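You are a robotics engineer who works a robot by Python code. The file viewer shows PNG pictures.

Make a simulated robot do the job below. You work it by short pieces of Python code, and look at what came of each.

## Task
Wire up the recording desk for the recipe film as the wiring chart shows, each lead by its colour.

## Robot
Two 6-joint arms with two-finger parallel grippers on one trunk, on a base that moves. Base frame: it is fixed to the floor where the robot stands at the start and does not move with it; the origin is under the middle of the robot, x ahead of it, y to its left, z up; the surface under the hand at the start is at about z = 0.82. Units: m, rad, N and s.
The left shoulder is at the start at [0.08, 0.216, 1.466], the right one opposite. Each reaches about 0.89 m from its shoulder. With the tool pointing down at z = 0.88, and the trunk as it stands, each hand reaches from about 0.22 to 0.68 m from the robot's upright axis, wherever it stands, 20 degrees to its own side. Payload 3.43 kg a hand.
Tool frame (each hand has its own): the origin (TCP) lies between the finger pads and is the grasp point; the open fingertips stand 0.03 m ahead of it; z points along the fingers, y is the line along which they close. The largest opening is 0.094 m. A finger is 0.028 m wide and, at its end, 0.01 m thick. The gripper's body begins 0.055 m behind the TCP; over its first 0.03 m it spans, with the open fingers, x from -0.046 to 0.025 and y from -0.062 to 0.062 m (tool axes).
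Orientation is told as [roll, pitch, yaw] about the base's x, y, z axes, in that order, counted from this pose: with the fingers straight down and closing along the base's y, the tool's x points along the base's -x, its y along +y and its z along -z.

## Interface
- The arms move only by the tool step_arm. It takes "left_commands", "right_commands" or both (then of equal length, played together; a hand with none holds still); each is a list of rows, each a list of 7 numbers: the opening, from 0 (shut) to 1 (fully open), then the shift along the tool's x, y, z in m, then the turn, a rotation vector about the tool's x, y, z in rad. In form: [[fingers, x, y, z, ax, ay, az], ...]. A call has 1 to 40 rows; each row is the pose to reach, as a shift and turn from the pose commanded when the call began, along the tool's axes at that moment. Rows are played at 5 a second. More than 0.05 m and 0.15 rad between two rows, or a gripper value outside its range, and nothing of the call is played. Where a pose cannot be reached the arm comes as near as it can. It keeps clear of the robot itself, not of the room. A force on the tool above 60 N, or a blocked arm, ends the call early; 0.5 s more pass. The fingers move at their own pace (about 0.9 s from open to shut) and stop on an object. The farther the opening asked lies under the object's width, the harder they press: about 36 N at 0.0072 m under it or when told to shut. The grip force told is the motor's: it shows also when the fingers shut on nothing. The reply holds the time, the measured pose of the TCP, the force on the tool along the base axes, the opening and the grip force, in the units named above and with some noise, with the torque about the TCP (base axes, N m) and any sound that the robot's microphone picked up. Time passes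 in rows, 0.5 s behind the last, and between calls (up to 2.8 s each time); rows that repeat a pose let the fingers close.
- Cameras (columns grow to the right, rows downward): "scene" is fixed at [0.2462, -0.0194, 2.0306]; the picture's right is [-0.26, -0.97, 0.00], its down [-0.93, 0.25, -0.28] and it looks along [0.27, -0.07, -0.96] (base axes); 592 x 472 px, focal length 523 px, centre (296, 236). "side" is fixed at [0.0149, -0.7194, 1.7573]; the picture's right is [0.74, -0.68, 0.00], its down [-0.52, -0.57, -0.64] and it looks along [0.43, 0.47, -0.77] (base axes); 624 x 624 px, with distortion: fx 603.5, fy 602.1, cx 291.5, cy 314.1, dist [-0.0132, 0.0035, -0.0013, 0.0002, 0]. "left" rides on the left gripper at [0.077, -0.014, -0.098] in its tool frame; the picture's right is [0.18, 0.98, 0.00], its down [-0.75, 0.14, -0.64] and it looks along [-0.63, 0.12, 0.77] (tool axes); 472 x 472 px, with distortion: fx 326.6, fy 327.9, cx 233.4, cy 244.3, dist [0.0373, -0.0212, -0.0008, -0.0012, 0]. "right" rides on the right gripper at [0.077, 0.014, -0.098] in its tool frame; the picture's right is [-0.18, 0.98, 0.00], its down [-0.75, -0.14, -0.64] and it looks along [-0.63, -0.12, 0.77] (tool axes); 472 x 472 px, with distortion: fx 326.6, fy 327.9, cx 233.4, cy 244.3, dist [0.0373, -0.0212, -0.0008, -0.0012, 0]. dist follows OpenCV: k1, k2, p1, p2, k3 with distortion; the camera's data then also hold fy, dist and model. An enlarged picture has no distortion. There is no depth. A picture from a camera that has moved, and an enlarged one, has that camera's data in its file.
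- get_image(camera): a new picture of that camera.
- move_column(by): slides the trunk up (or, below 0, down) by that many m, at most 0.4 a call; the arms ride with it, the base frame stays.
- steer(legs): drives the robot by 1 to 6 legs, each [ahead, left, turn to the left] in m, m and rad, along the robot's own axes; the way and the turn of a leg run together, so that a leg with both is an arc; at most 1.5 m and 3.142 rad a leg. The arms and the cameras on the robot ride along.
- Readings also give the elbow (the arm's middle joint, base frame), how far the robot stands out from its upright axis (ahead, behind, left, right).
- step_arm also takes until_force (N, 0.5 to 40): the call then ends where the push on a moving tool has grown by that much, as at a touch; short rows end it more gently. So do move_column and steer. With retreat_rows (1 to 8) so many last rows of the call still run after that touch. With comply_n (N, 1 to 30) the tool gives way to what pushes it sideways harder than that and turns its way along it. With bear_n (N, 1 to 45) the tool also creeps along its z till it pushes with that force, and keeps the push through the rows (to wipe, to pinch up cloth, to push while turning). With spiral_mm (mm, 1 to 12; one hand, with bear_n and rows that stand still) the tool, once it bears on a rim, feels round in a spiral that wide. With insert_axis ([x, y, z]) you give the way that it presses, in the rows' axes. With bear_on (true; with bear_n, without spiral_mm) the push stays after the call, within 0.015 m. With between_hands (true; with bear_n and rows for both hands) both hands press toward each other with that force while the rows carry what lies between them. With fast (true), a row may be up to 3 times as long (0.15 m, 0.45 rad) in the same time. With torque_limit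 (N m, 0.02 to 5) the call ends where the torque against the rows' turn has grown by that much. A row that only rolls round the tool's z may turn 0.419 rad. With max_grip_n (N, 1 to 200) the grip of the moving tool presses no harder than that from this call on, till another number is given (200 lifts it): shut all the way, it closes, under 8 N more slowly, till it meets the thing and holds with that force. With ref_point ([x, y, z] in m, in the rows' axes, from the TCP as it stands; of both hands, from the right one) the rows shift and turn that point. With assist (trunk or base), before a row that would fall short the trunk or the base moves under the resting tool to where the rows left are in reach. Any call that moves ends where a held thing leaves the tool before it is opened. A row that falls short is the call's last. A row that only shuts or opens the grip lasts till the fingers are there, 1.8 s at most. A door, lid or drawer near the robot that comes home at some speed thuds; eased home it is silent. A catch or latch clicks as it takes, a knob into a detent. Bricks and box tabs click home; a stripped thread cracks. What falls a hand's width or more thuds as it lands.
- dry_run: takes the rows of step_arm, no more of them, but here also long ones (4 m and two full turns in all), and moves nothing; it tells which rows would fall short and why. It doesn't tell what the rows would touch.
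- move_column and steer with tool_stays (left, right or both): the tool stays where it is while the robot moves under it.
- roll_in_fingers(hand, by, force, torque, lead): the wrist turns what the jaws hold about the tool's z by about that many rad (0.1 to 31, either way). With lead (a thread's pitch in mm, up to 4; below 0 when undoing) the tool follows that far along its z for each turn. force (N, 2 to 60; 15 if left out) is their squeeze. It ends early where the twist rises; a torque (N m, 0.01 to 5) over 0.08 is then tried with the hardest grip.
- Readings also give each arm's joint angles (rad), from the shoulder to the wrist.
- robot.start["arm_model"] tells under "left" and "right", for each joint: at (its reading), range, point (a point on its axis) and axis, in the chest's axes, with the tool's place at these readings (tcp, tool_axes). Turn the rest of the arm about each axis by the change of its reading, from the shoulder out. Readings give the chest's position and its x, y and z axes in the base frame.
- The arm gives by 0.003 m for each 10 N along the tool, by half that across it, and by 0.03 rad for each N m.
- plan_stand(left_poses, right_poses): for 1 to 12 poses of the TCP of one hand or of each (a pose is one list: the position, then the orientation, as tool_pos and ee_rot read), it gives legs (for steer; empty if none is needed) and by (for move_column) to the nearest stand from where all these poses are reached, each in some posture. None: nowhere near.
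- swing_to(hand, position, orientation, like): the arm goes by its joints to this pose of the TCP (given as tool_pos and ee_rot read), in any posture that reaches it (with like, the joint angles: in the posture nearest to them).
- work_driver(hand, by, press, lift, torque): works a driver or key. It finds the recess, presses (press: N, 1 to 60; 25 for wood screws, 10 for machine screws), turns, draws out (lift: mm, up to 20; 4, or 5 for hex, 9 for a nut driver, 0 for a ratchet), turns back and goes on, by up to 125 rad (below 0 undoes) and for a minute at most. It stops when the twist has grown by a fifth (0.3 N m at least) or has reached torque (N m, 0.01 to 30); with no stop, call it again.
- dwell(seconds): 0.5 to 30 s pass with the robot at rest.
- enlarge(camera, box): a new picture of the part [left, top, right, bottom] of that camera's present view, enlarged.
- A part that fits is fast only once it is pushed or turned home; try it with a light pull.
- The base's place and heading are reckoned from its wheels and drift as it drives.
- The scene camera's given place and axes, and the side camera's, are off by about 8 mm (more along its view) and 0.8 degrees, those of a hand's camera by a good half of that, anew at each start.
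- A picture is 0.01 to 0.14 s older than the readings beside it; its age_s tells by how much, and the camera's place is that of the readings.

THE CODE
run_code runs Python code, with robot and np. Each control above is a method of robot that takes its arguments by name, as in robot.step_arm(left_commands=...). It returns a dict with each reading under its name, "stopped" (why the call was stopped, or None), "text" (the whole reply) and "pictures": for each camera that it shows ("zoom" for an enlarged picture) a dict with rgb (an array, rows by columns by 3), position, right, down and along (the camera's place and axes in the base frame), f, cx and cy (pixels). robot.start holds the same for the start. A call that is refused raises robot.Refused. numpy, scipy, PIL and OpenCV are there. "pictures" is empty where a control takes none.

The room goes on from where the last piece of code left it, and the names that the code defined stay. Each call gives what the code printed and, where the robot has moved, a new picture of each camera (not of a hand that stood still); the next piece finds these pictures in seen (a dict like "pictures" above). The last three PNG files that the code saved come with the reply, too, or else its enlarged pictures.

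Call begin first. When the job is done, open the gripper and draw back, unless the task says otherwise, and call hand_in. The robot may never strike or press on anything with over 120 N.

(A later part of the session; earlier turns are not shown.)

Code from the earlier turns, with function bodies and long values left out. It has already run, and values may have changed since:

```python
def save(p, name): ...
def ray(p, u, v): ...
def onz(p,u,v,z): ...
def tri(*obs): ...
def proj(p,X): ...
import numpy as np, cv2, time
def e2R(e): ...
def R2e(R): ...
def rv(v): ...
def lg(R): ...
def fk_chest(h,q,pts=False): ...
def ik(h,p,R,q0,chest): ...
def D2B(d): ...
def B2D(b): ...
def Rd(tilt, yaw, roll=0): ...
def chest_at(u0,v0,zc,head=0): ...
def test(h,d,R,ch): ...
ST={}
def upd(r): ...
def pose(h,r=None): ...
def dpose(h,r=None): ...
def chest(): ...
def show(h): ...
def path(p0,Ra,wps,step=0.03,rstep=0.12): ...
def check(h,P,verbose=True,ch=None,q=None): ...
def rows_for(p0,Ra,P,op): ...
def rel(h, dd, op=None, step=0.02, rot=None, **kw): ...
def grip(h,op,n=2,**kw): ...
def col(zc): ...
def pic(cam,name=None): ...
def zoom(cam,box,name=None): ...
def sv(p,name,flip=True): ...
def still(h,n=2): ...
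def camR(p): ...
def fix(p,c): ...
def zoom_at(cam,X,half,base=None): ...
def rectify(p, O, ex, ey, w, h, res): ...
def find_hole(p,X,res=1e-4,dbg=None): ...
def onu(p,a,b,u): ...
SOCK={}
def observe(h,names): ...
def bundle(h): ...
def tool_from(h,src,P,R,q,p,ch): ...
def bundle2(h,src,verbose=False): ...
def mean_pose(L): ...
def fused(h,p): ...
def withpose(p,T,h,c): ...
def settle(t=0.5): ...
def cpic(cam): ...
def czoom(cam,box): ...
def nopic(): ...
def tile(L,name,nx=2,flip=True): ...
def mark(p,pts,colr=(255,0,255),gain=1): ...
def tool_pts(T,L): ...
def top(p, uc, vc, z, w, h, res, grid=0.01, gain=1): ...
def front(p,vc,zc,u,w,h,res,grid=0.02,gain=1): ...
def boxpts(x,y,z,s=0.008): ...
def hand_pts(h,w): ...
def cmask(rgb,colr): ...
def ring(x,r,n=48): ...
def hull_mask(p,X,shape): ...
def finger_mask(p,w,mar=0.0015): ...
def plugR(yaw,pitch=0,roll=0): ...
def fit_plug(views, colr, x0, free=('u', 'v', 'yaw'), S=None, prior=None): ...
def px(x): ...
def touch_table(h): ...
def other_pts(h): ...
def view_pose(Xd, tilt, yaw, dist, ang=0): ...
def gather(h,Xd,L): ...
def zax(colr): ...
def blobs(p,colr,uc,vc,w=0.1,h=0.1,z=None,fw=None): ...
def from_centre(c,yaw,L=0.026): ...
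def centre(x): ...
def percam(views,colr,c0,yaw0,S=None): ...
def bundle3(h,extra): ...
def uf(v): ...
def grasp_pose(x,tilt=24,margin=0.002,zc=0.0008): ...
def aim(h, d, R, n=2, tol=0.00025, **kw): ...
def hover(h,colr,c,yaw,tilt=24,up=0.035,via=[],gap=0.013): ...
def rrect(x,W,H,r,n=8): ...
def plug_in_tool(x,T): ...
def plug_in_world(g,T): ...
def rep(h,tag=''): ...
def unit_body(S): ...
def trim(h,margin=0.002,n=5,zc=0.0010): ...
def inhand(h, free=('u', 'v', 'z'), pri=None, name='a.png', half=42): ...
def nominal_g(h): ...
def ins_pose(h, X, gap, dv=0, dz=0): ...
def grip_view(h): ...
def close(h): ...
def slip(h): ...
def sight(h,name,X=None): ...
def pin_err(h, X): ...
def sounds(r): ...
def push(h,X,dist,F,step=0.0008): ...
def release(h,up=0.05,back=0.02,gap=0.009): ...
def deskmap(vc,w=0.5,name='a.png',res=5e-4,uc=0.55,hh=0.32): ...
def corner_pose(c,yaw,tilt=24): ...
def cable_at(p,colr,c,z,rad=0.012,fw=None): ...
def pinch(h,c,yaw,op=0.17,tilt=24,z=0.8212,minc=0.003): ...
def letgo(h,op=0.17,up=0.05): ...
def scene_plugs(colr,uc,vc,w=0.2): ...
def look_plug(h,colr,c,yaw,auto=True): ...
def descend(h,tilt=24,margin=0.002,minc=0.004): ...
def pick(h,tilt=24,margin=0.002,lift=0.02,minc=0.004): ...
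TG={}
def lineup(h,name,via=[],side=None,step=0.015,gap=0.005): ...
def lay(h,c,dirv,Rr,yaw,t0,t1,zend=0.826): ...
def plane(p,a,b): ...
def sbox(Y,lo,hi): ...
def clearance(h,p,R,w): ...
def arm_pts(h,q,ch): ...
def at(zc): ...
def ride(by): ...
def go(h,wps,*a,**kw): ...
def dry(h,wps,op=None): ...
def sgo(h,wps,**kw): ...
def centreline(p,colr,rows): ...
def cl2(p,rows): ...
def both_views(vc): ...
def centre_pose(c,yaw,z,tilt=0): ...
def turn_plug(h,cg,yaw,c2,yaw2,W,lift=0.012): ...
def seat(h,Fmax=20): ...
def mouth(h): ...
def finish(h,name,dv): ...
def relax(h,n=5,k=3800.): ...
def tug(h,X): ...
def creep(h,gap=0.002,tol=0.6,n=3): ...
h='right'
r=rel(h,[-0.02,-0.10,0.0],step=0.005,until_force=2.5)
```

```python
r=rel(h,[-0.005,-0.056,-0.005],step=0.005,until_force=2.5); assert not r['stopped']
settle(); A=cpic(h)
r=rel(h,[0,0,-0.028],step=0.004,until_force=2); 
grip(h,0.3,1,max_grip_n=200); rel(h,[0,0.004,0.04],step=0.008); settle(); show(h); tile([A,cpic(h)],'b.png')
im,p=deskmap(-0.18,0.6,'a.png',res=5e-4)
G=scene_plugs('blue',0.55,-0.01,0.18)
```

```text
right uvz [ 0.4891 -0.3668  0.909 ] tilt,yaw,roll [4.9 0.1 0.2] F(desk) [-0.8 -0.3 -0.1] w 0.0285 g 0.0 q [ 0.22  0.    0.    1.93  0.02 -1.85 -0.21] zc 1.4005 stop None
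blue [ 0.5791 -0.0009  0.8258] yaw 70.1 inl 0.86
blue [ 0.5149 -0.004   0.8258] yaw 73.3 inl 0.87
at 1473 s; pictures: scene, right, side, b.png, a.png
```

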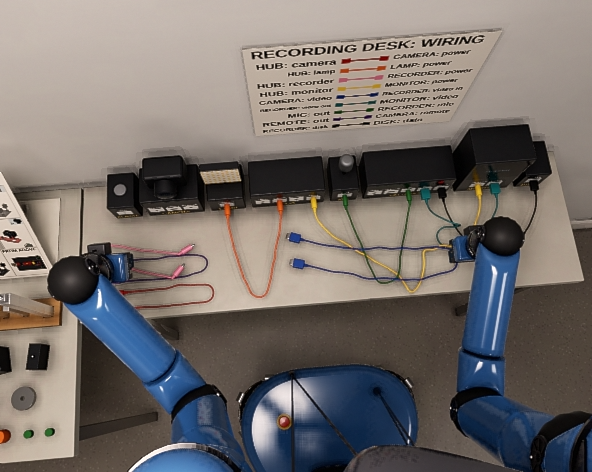

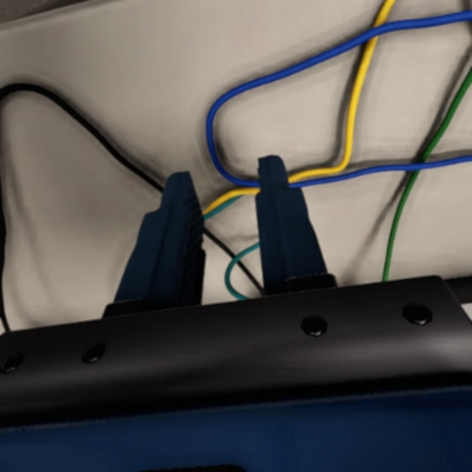

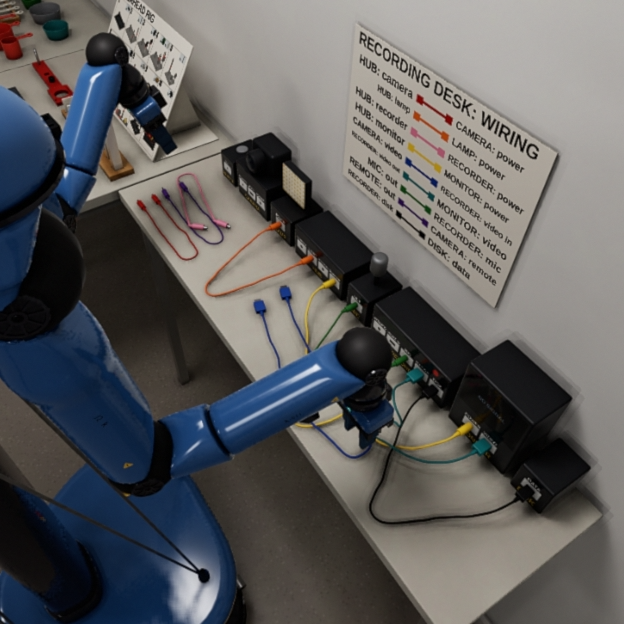

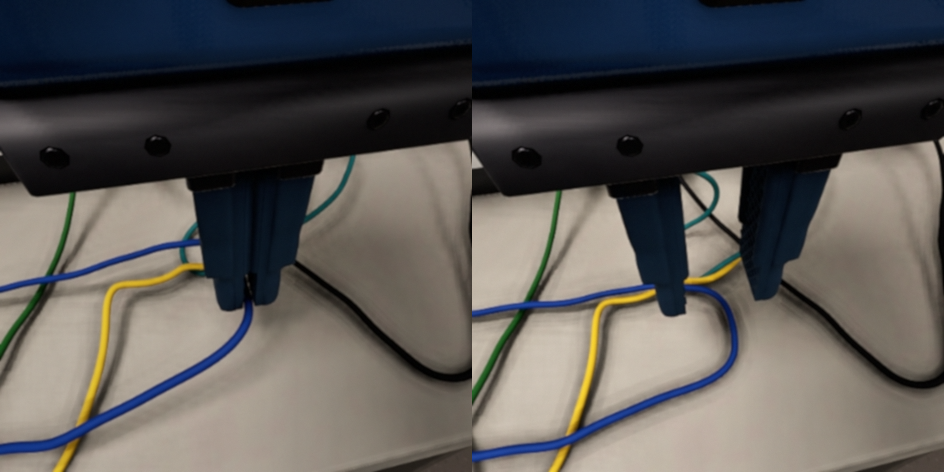

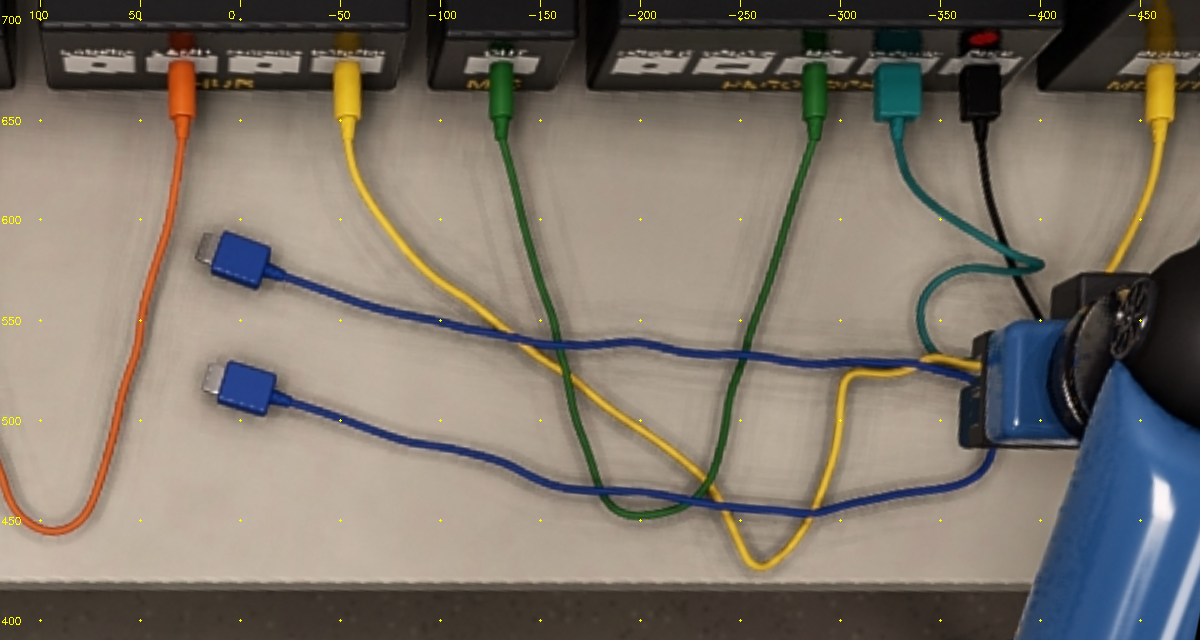

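```python
h='right'
x=hover(h,'blue',G[0][0],G[0][1],tilt=20,via=[(np.array([0.50,-0.33,0.96]),Rd(10,5)),(np.array([0.55,-0.10,0.95]),Rd(20,60))]); show(h)
```

```text
blue centre [ 0.5822 -0.0008  0.8258] yaw 71.6 inl 0.90 n 143
right uvz [ 0.5779 -0.0147  0.8906] tilt,yaw,roll [20.1 70.  -0.2] F(desk) [-0.5  0.3  0.7] w 0.0327 g 0.1 q [-0.46  0.32  0.    1.41  0.23 -1.47 -0.74] zc 1.4005 stop None
at 1478 s; pictures: scene, right, side, a.png
```

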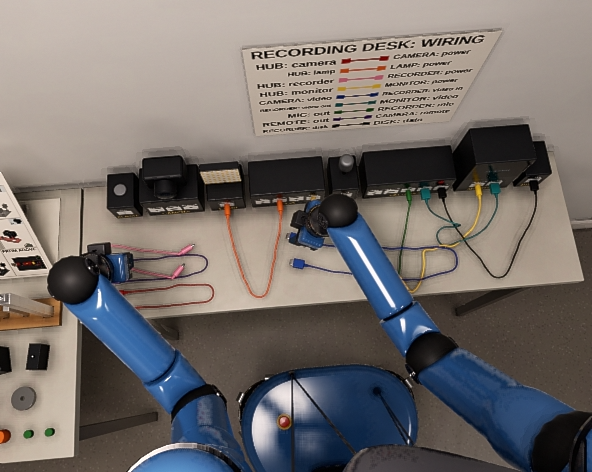

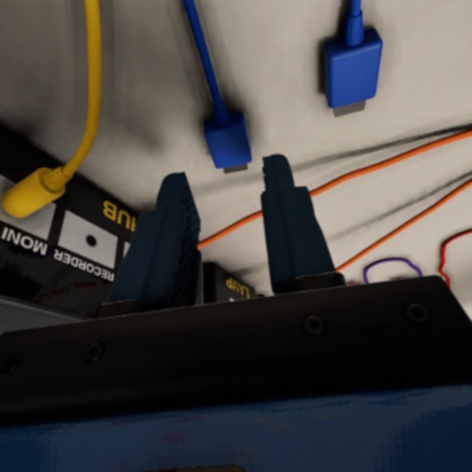

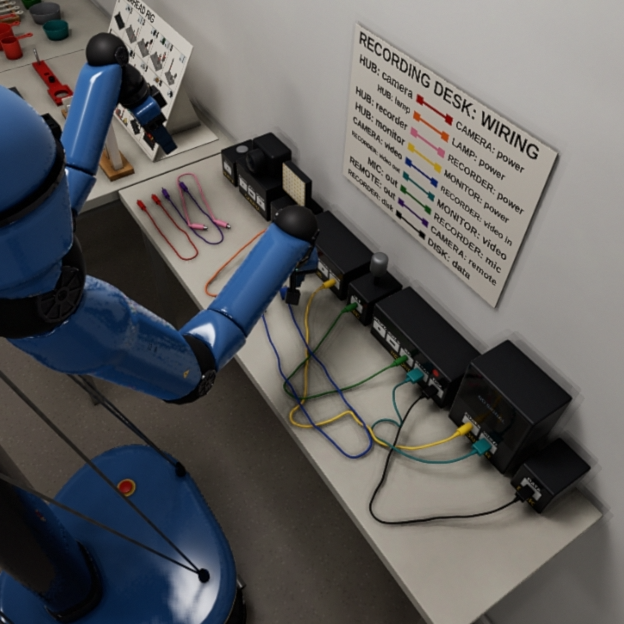

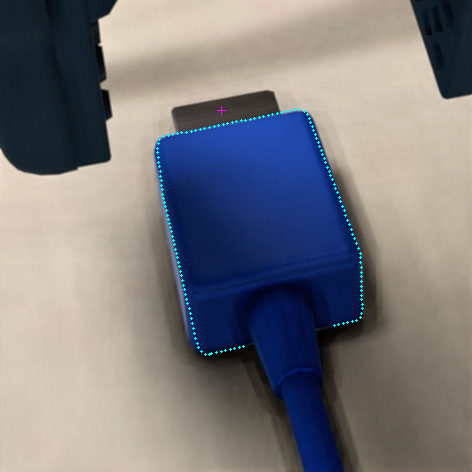

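```python
pick(h,tilt=20); show(h)
```

```text
clear (0.0434, 'body', 'hub')
trim along 0.3 lat 1.4 z -1.4 Fz -0.1 inl 0.82 dyaw -0.5
trim along -0.2 lat 0.3 z -1.3 Fz -0.0 inl 0.81 dyaw -0.7
trim along -0.1 lat -0.6 z 0.5 Fz 0.1 inl 0.81 dyaw -0.6
width 0.02 force 36.1 F [-0.23, -0.27, 0.56]
plug in tool [-0.0143  0.      0.0347]
slip: top rows 471 471 w 0.02
right uvz [ 0.577 -0.011  0.873] tilt,yaw,roll [19.9 71.6 -0.3] F(desk) [ 0.2 -0.4 -0.1] w 0.02 g 35.8 q [-0.47  0.33  0.    1.34  0.24 -1.42 -0.78] zc 1.4005 stop None
at 1489 s; pictures: scene, right, side, a.png
```

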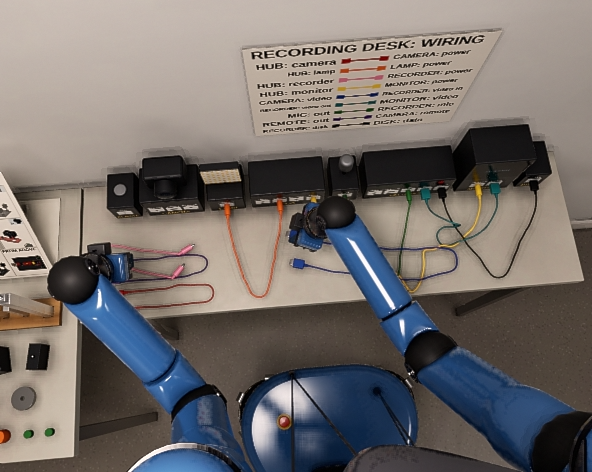

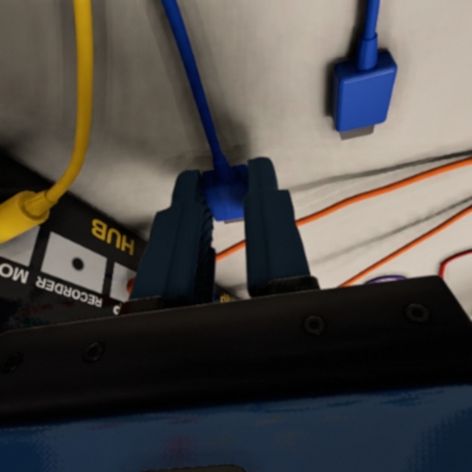

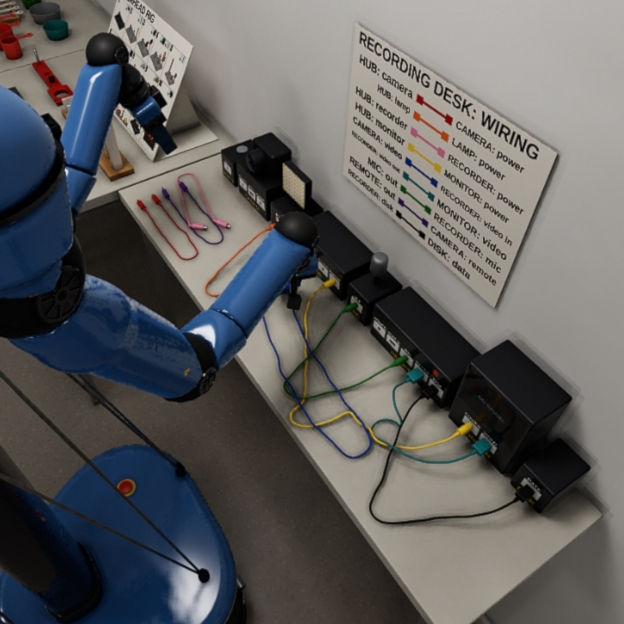

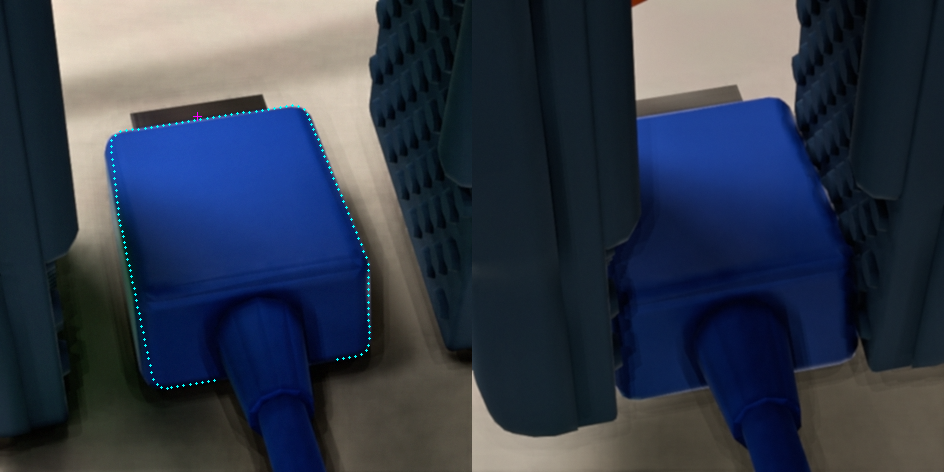

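```python
col(1.44)
go(h,[(np.array([0.58,-0.05,0.97]),Rd(22,65)),(np.array([0.59,-0.15,1.05]),Rd(26,45)),(np.array([0.59,-0.28,1.09]),Rd(30,15))],step=0.014,rstep=0.08); settle(); show(h)
im,p=deskmap(-0.18,0.6,'a.png',res=5e-4)
G=scene_plugs('blue',0.53,-0.01,0.18)
```

```text
right uvz [ 0.5924 -0.2817  1.0887] tilt,yaw,roll [29.9 14.7  0.4] F(desk) [-0.2  0.4 -0.2] w 0.02 g 36.0 q [ 0.05  0.16  0.    2.12  0.16 -1.78 -0.23] zc 1.4385 stop None
blue [ 0.5149 -0.004   0.8258] yaw 73.3 inl 0.88
at 1497 s; pictures: scene, right, side, a.png
```

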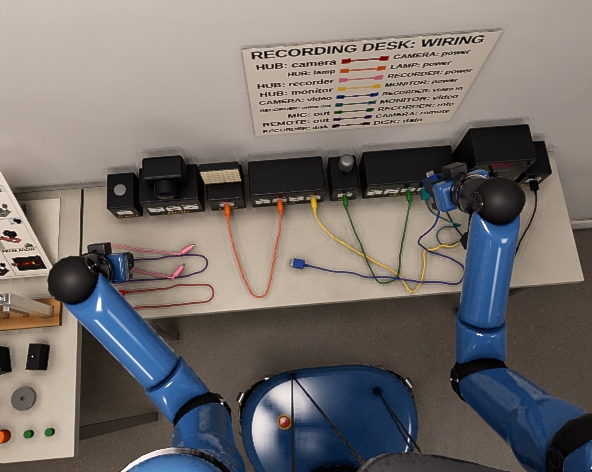

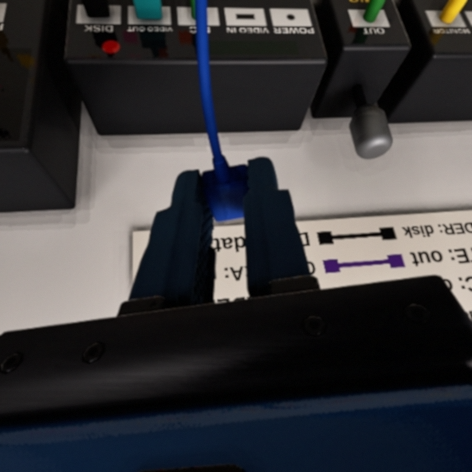

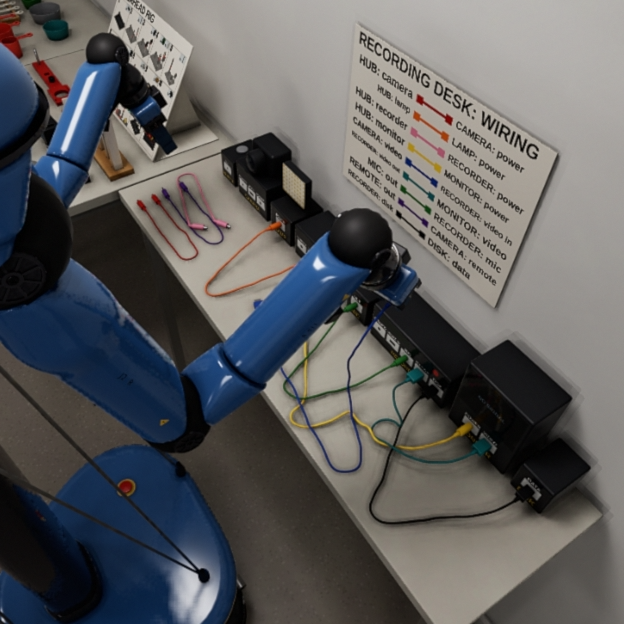

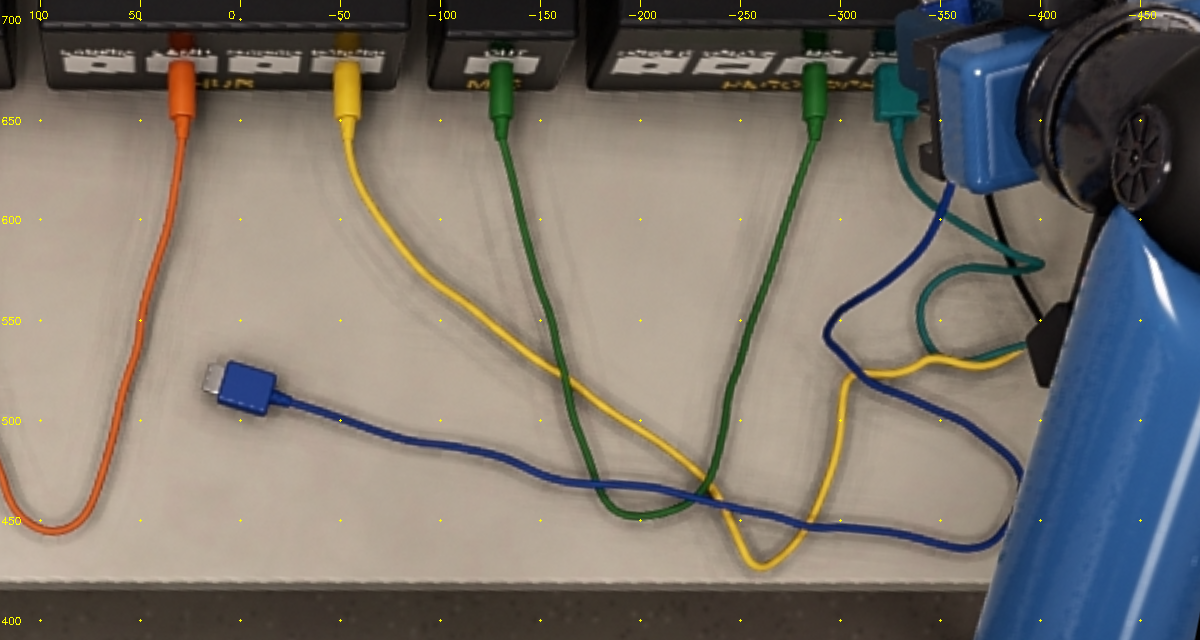

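```python
h='left'
x=hover(h,'blue',G[0][0],G[0][1],tilt=24,via=[(np.array([0.51,0.15,0.99]),Rd(22,40))]); show(h)
```

```text
blue centre [ 0.5165 -0.0053  0.8258] yaw 72.8 inl 0.87 n 143
left uvz [ 0.5109 -0.0181  0.8893] tilt,yaw,roll [23.9 73.5  0. ] F(desk) [ 0.8 -0.6 -0.6] w 0.033 g 0.1 q [-0.58  0.2   0.    1.44 -0.4  -1.75  1.81] zc 1.4379 stop None
at 1501 s; pictures: scene, left, side, a.png
```

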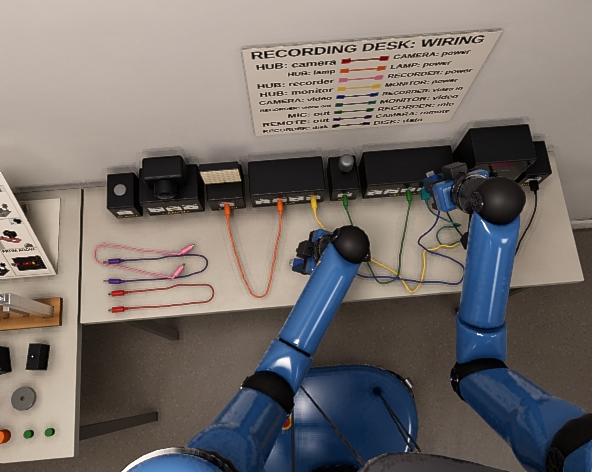

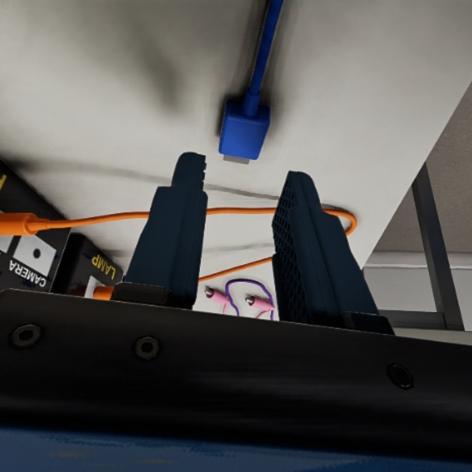

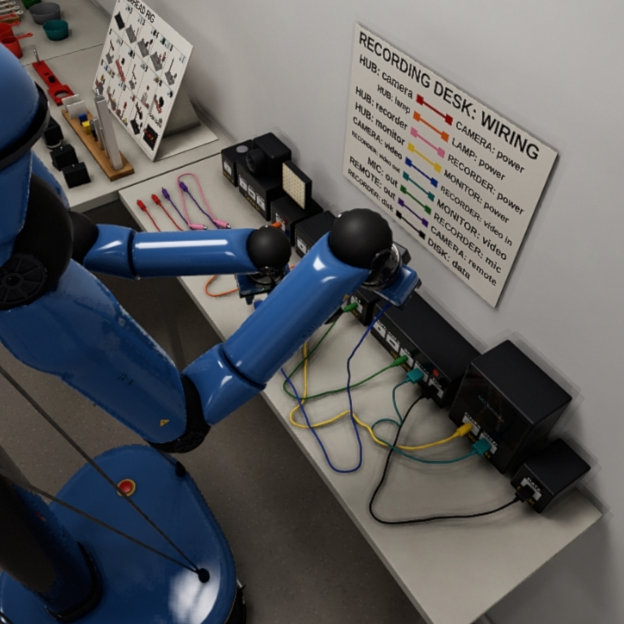

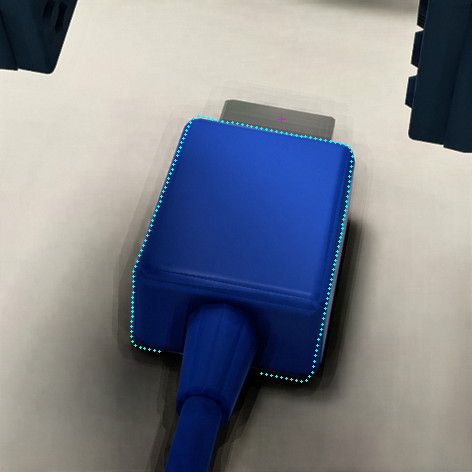

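```python
pick(h,tilt=24); show(h)
d,R=ins_pose(h,SOCK['cam_video'],-0.008); print(clearance(h,D2B(d),R,0.029)[:4])
```

```text
clear (0.0604, 'cam', 'table')
trim along 1.9 lat 0.4 z -0.7 Fz 0.3 inl 0.92 dyaw 0.0
trim along 0.4 lat 0.2 z 0.3 Fz 0.2 inl 0.90 dyaw -0.4
width 0.0195 force 35.8 F [-0.2, -0.27, 0.4]
plug in tool [-0.0136  0.      0.0369]
slip: top rows 471 471 w 0.0195
left uvz [ 0.5141 -0.018   0.8748] tilt,yaw,roll [24.3 72.6 -0.2] F(desk) [-0.5  0.3  0.1] w 0.0195 g 36.1 q [-0.59  0.21  0.    1.38 -0.41 -1.7   1.82] zc 1.439 stop None
[(0.0025, 'finger', 'camera'), (0.0025, 'finger', 'lens'), (0.0086, 'body', 'lens'), (0.0305, 'finger', 'camtop')]
at 1511 s; pictures: scene, left, side, a.png
```

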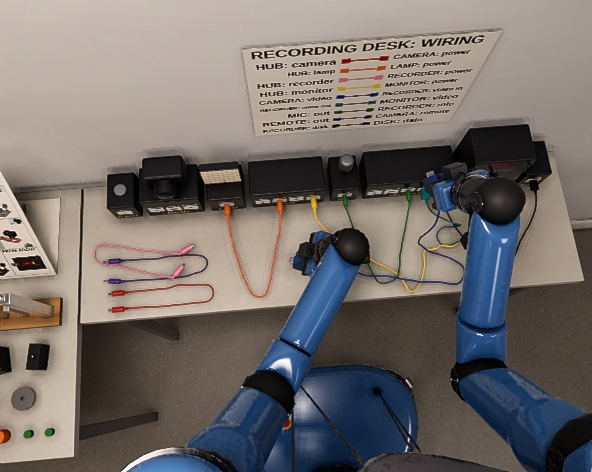

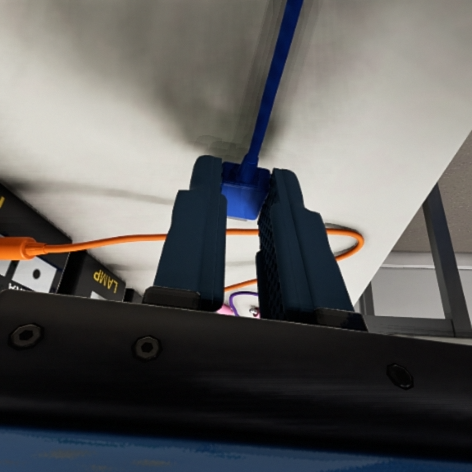

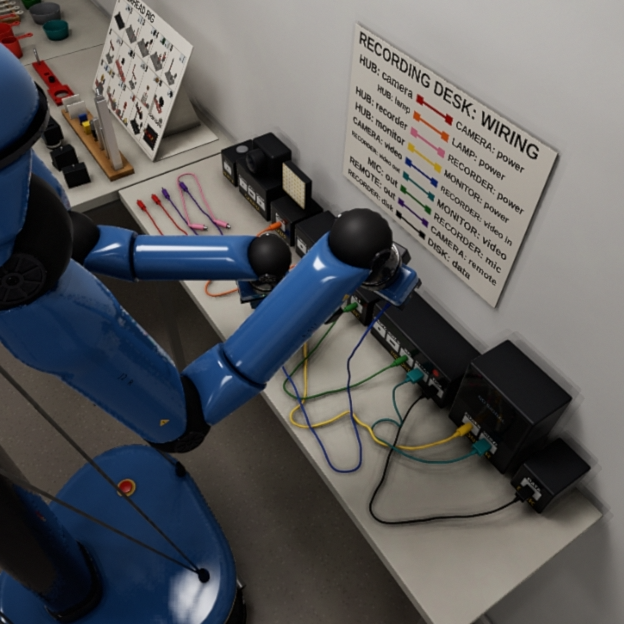

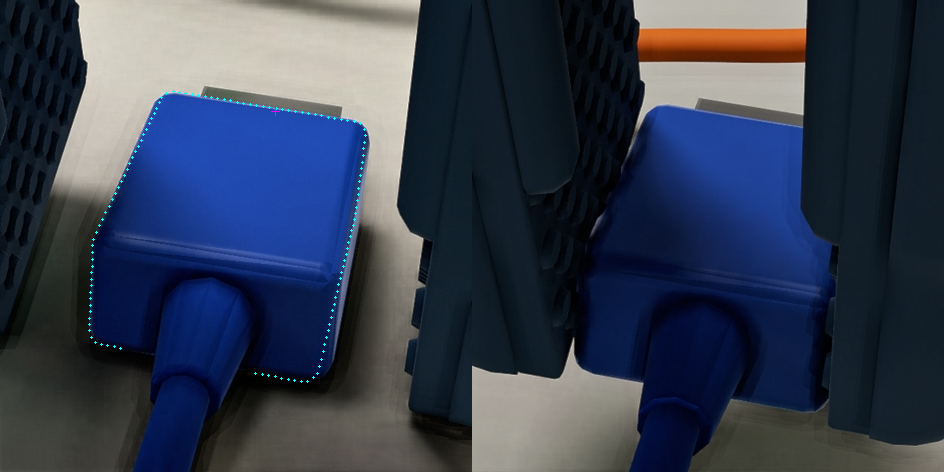

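```python
go('left',[(np.array([0.52,0.0,0.93]),Rd(24,70)),(np.array([0.555,0.12,0.96]),Rd(24,55)),(np.array([0.585,0.30,0.96]),Rd(24,15))],step=0.014,rstep=0.08); settle()
im,p=deskmap(0.0,0.8,'b.png',res=7e-4)
go('right',[(np.array([0.595,-0.27,0.96]),Rd(20,0))],step=0.012,rstep=0.08); settle()
im,p=deskmap(0.0,0.8,'a.png',res=7e-4)
```

```text
at 1521 s; pictures: scene, right, left, side, b.png, a.png
```

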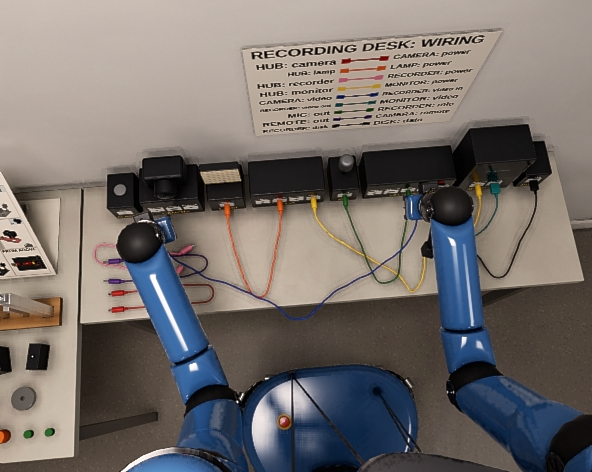

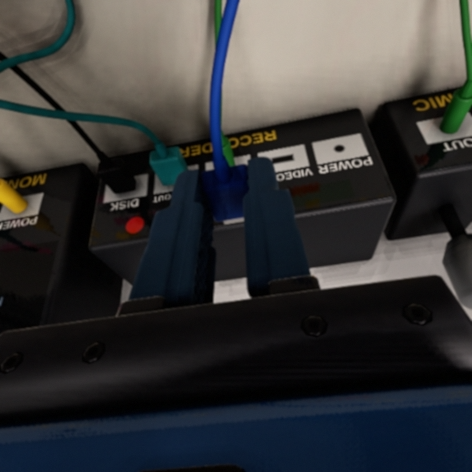

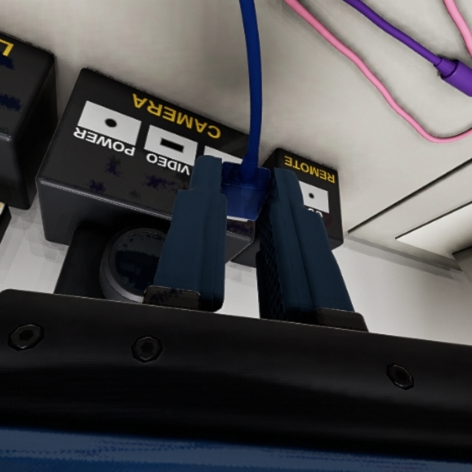

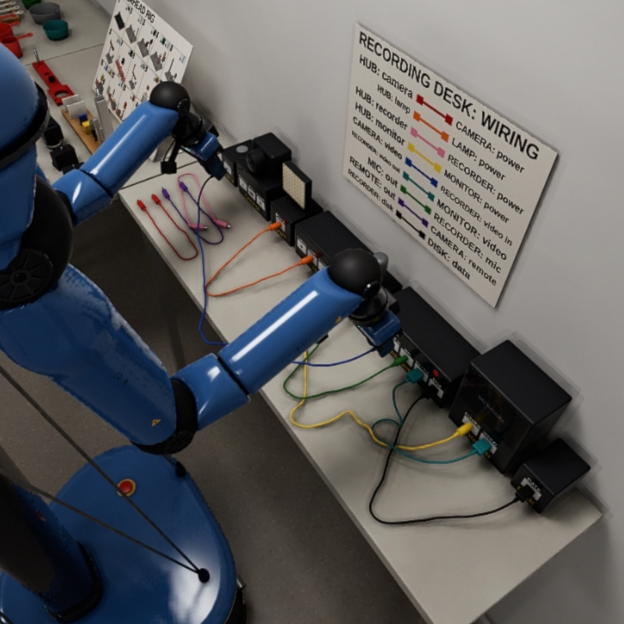

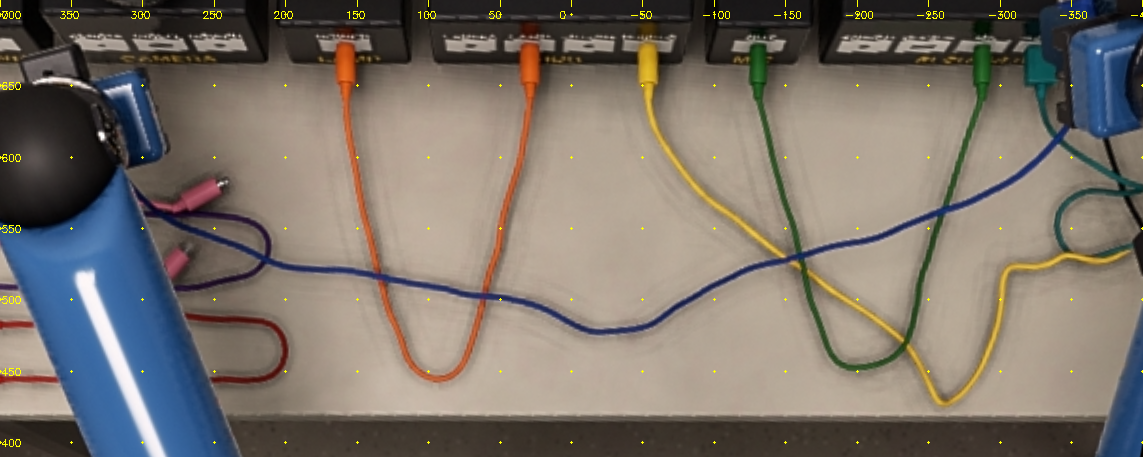

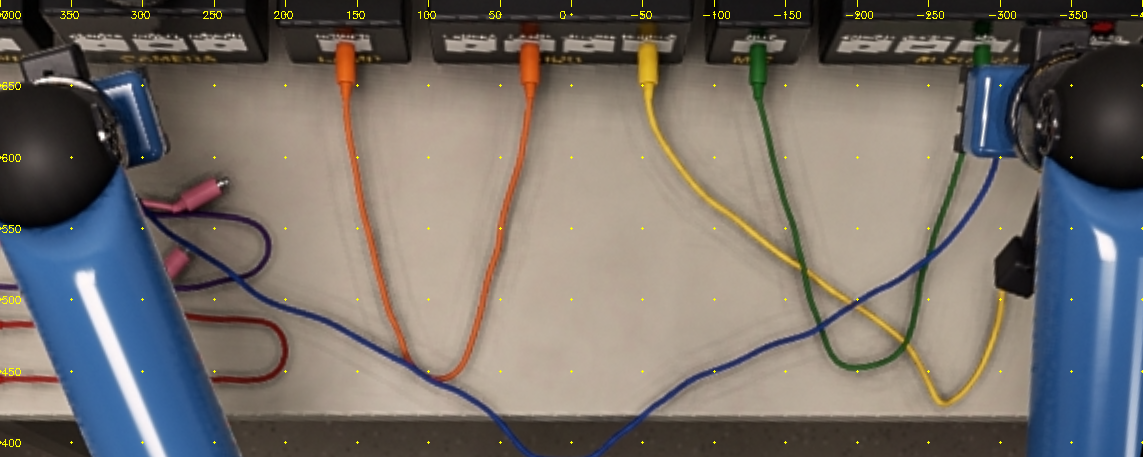

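```python
h='right'
o=lineup(h,'rec_vin',step=0.008); tile([o[1],mouth(h)],'a.png'); show(h)
im,p=deskmap(0.0,0.8,'b.png',res=7e-4,uc=0.52,hh=0.38)
```

```text
hole [-0.     -0.0457  0.2086] [0.0157 0.006 ]
tip [-5.9 -0.5 -0.3] F [-0.4  0.1  0.1]
slip: top rows 471 471 w 0.02
right uvz [ 0.6276 -0.2389  0.8871] tilt,yaw,roll [20.3  0.5 -0.3] F(desk) [ 0.2 -0.6 -0.3] w 0.02 g 36.2 q [-0.13  0.2   0.    1.45 -0.05 -1.3   0.13] zc 1.439 stop None
at 1539 s; pictures: scene, right, side, fail.png, a.png, b.png
```

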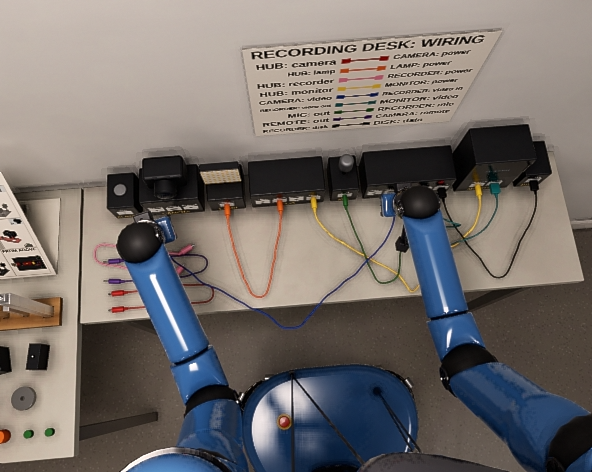

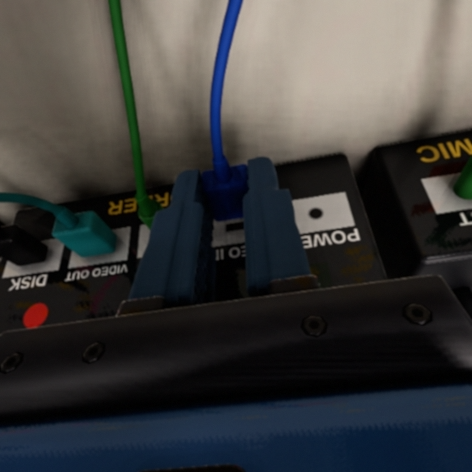

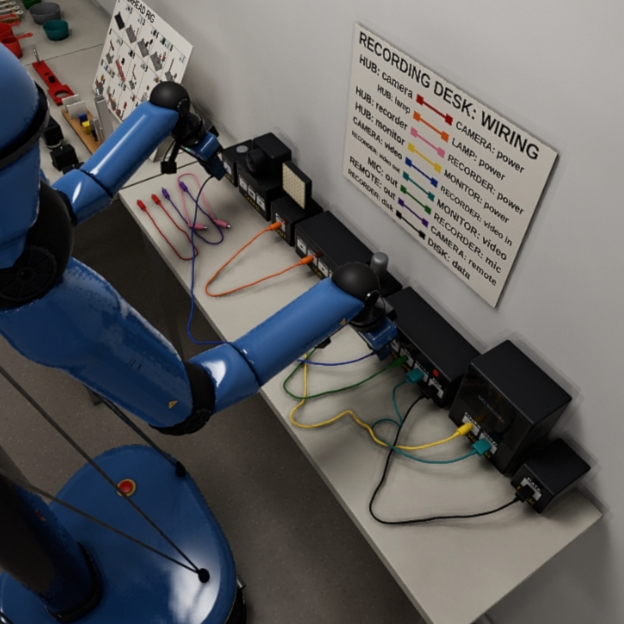

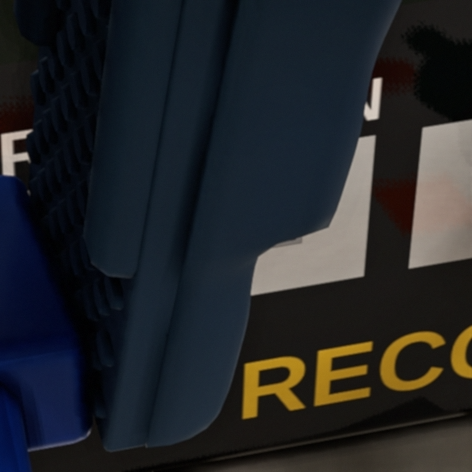

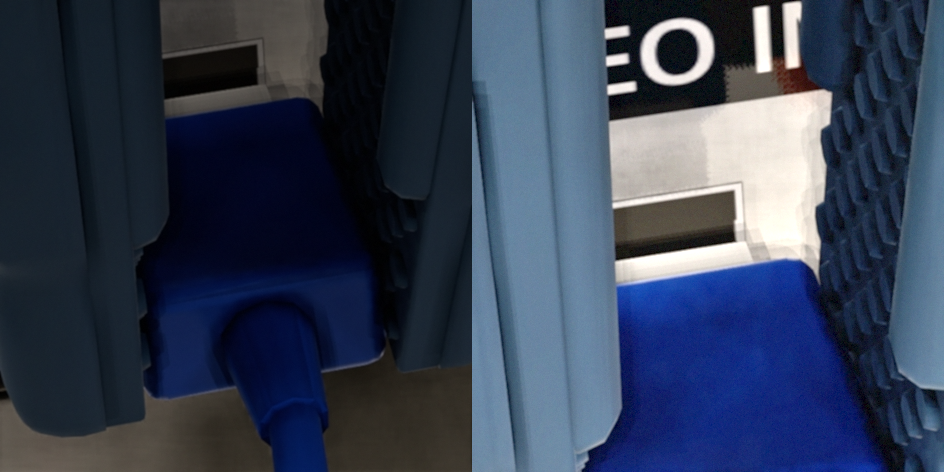

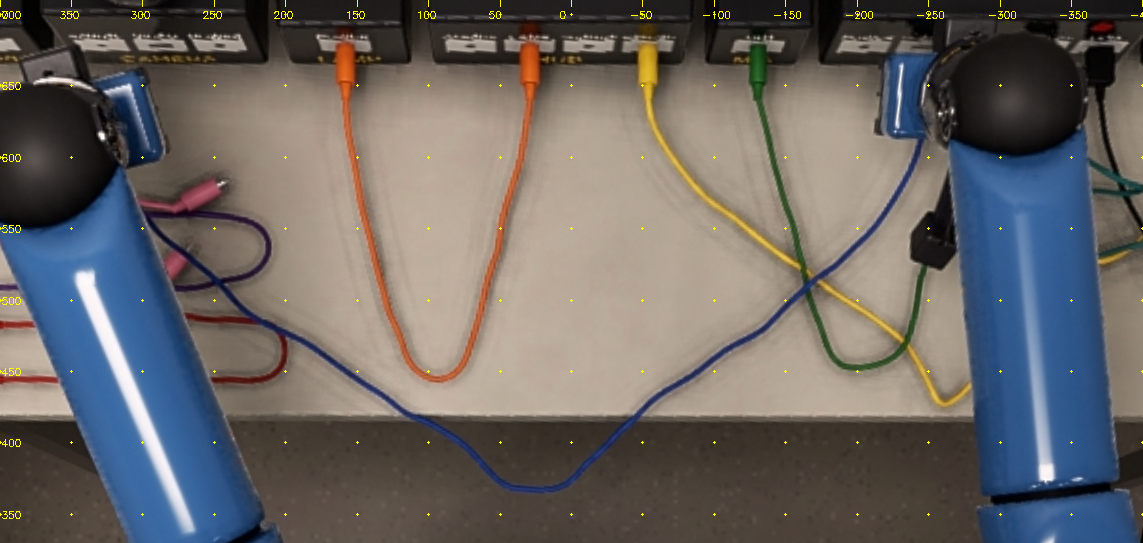

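```python
rel(h,[0.003,0.0004,0.0003],step=0.001,until_force=3); print(pin_err(h,TG[h])); sv(mouth(h),'a.png',False)
```

```text
[-3.9314 -0.4585 -0.9404]
at 1541 s; pictures: scene, side, a.png
```

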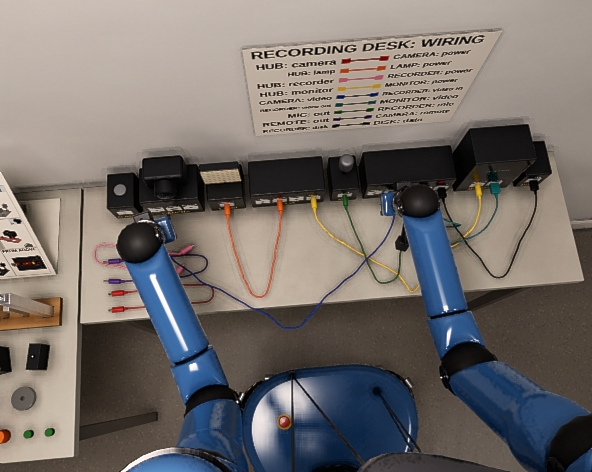

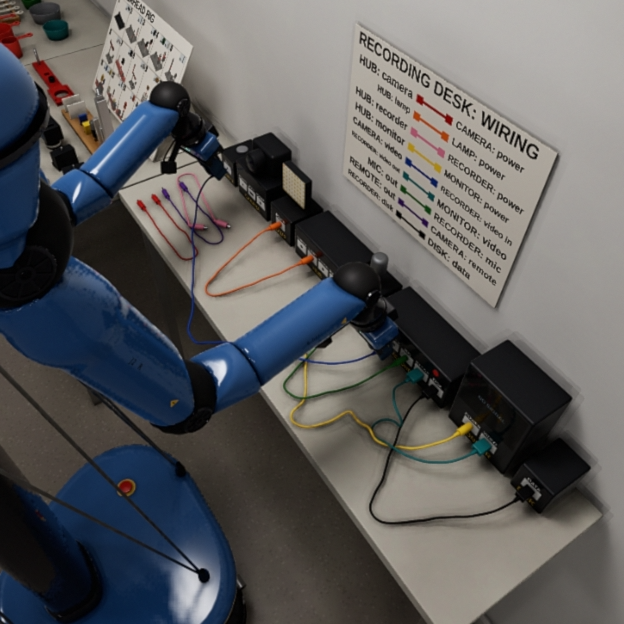

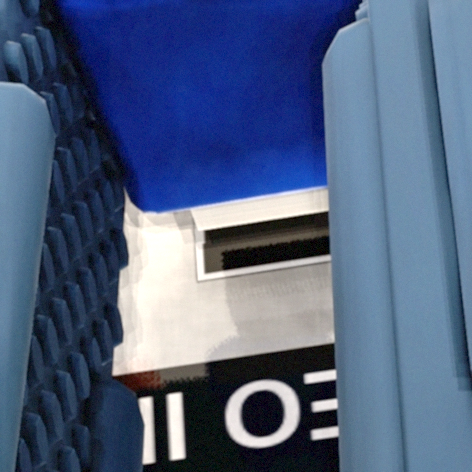

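```python
rel(h,[0.0008,0.0006,0.0007],step=0.001,until_force=3); print(pin_err(h,TG[h])); sv(mouth(h),'a.png')
```

```text
[-1.9776  0.7615 -0.2027]
at 1542 s; pictures: scene, side, a.png
```

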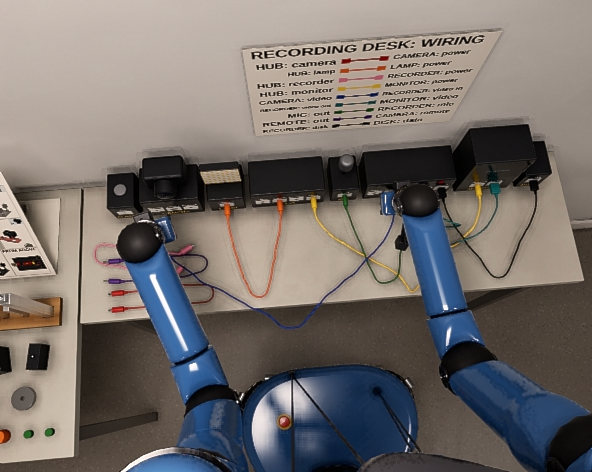

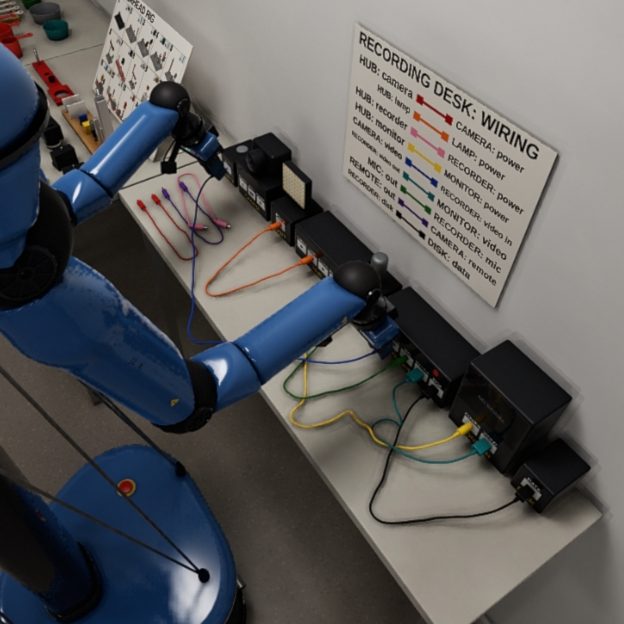

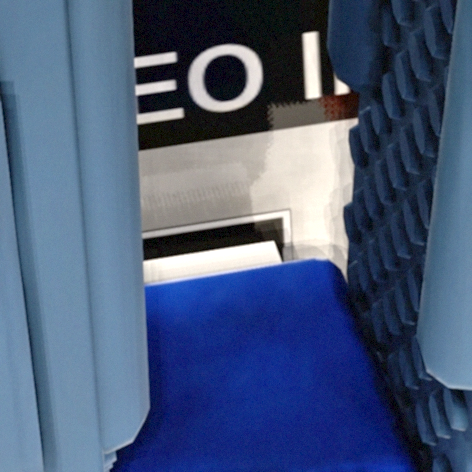

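```python
print(finish(h,'rec_vin',0.04))
```

```text
STOP stopped in row 13 (right hand): the force on the tool changed by as much as was asked; the commanded pose now lies on the row's line, as far along as the tool got
push 10.0 mm lim 6 -> tip [ 2.9  0.1 -1.1] F end [-0.9 -0.5  0.1] F [-2.5  0.1 -0.8] [] 
push 10.1 mm lim 20 -> tip [ 9.1 -0.3 -0.4] F end [-9.2 -1.  -1.4] F [-10.2  -2.4  -0.3] ['heard: snap'] 
relaxed [-0.4 -0.8  0.6]
pull: tip 9.7 -> 10.0 F [ 4.1 -0.6 -1.3] []
relaxed [-1.1  0.2 -1.4] []
released [] 0.0288
True
at 1564 s; pictures: scene, right, side, a.png
```

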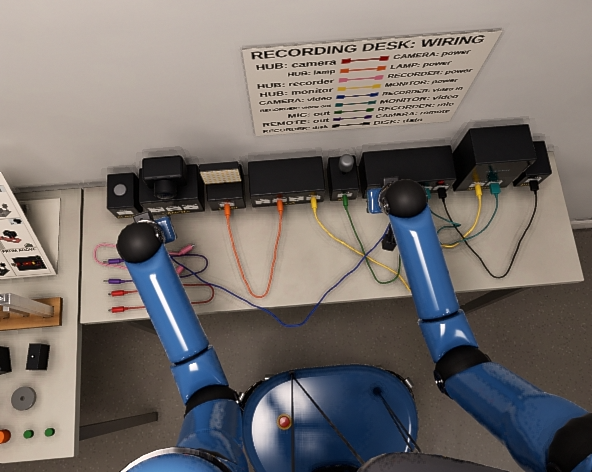

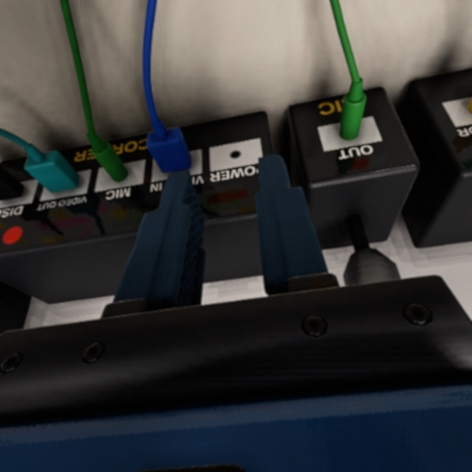

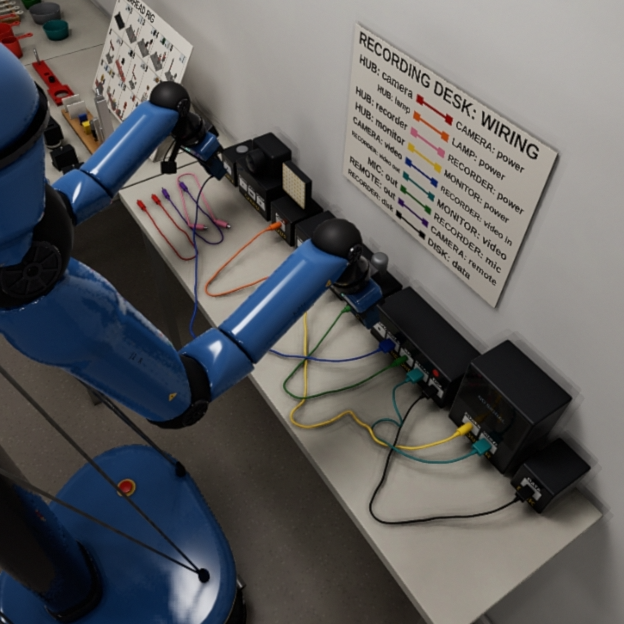

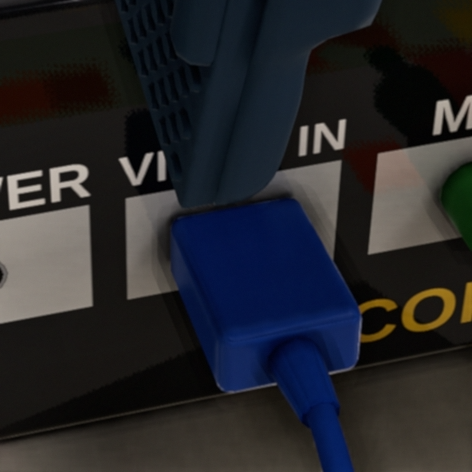

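```python
go('right',[(np.array([0.55,-0.33,1.0]),Rd(22,0))])
h='left'
o=lineup(h,'cam_video',step=0.008,side=0.042,gap=0.004); tile([o[1],mouth(h)],'a.png'); show(h)
im,p=deskmap(0.1,0.8,'b.png',res=7e-4,uc=0.52,hh=0.38)
```

```text
hole [ 0.     -0.3259  1.2199] [0.0155 0.006 ]
hole [-0.     -0.1742  0.5167] [0.0156 0.006 ]
tip [-4.   1.4 -1.2] F [ 0.1  0.2 -0.1]
slip: top rows 471 471 w 0.0195
left uvz [0.6225 0.2804 0.8877] tilt,yaw,roll [24.2  0.9 -0.1] F(desk) [-0.5  0.6 -0.7] w 0.0195 g 35.7 q [ 0.33  0.21  0.    1.42  0.14 -1.23 -0.34] zc 1.4394 stop None
at 1580 s; pictures: scene, right, left, side, a.png, b.png
```

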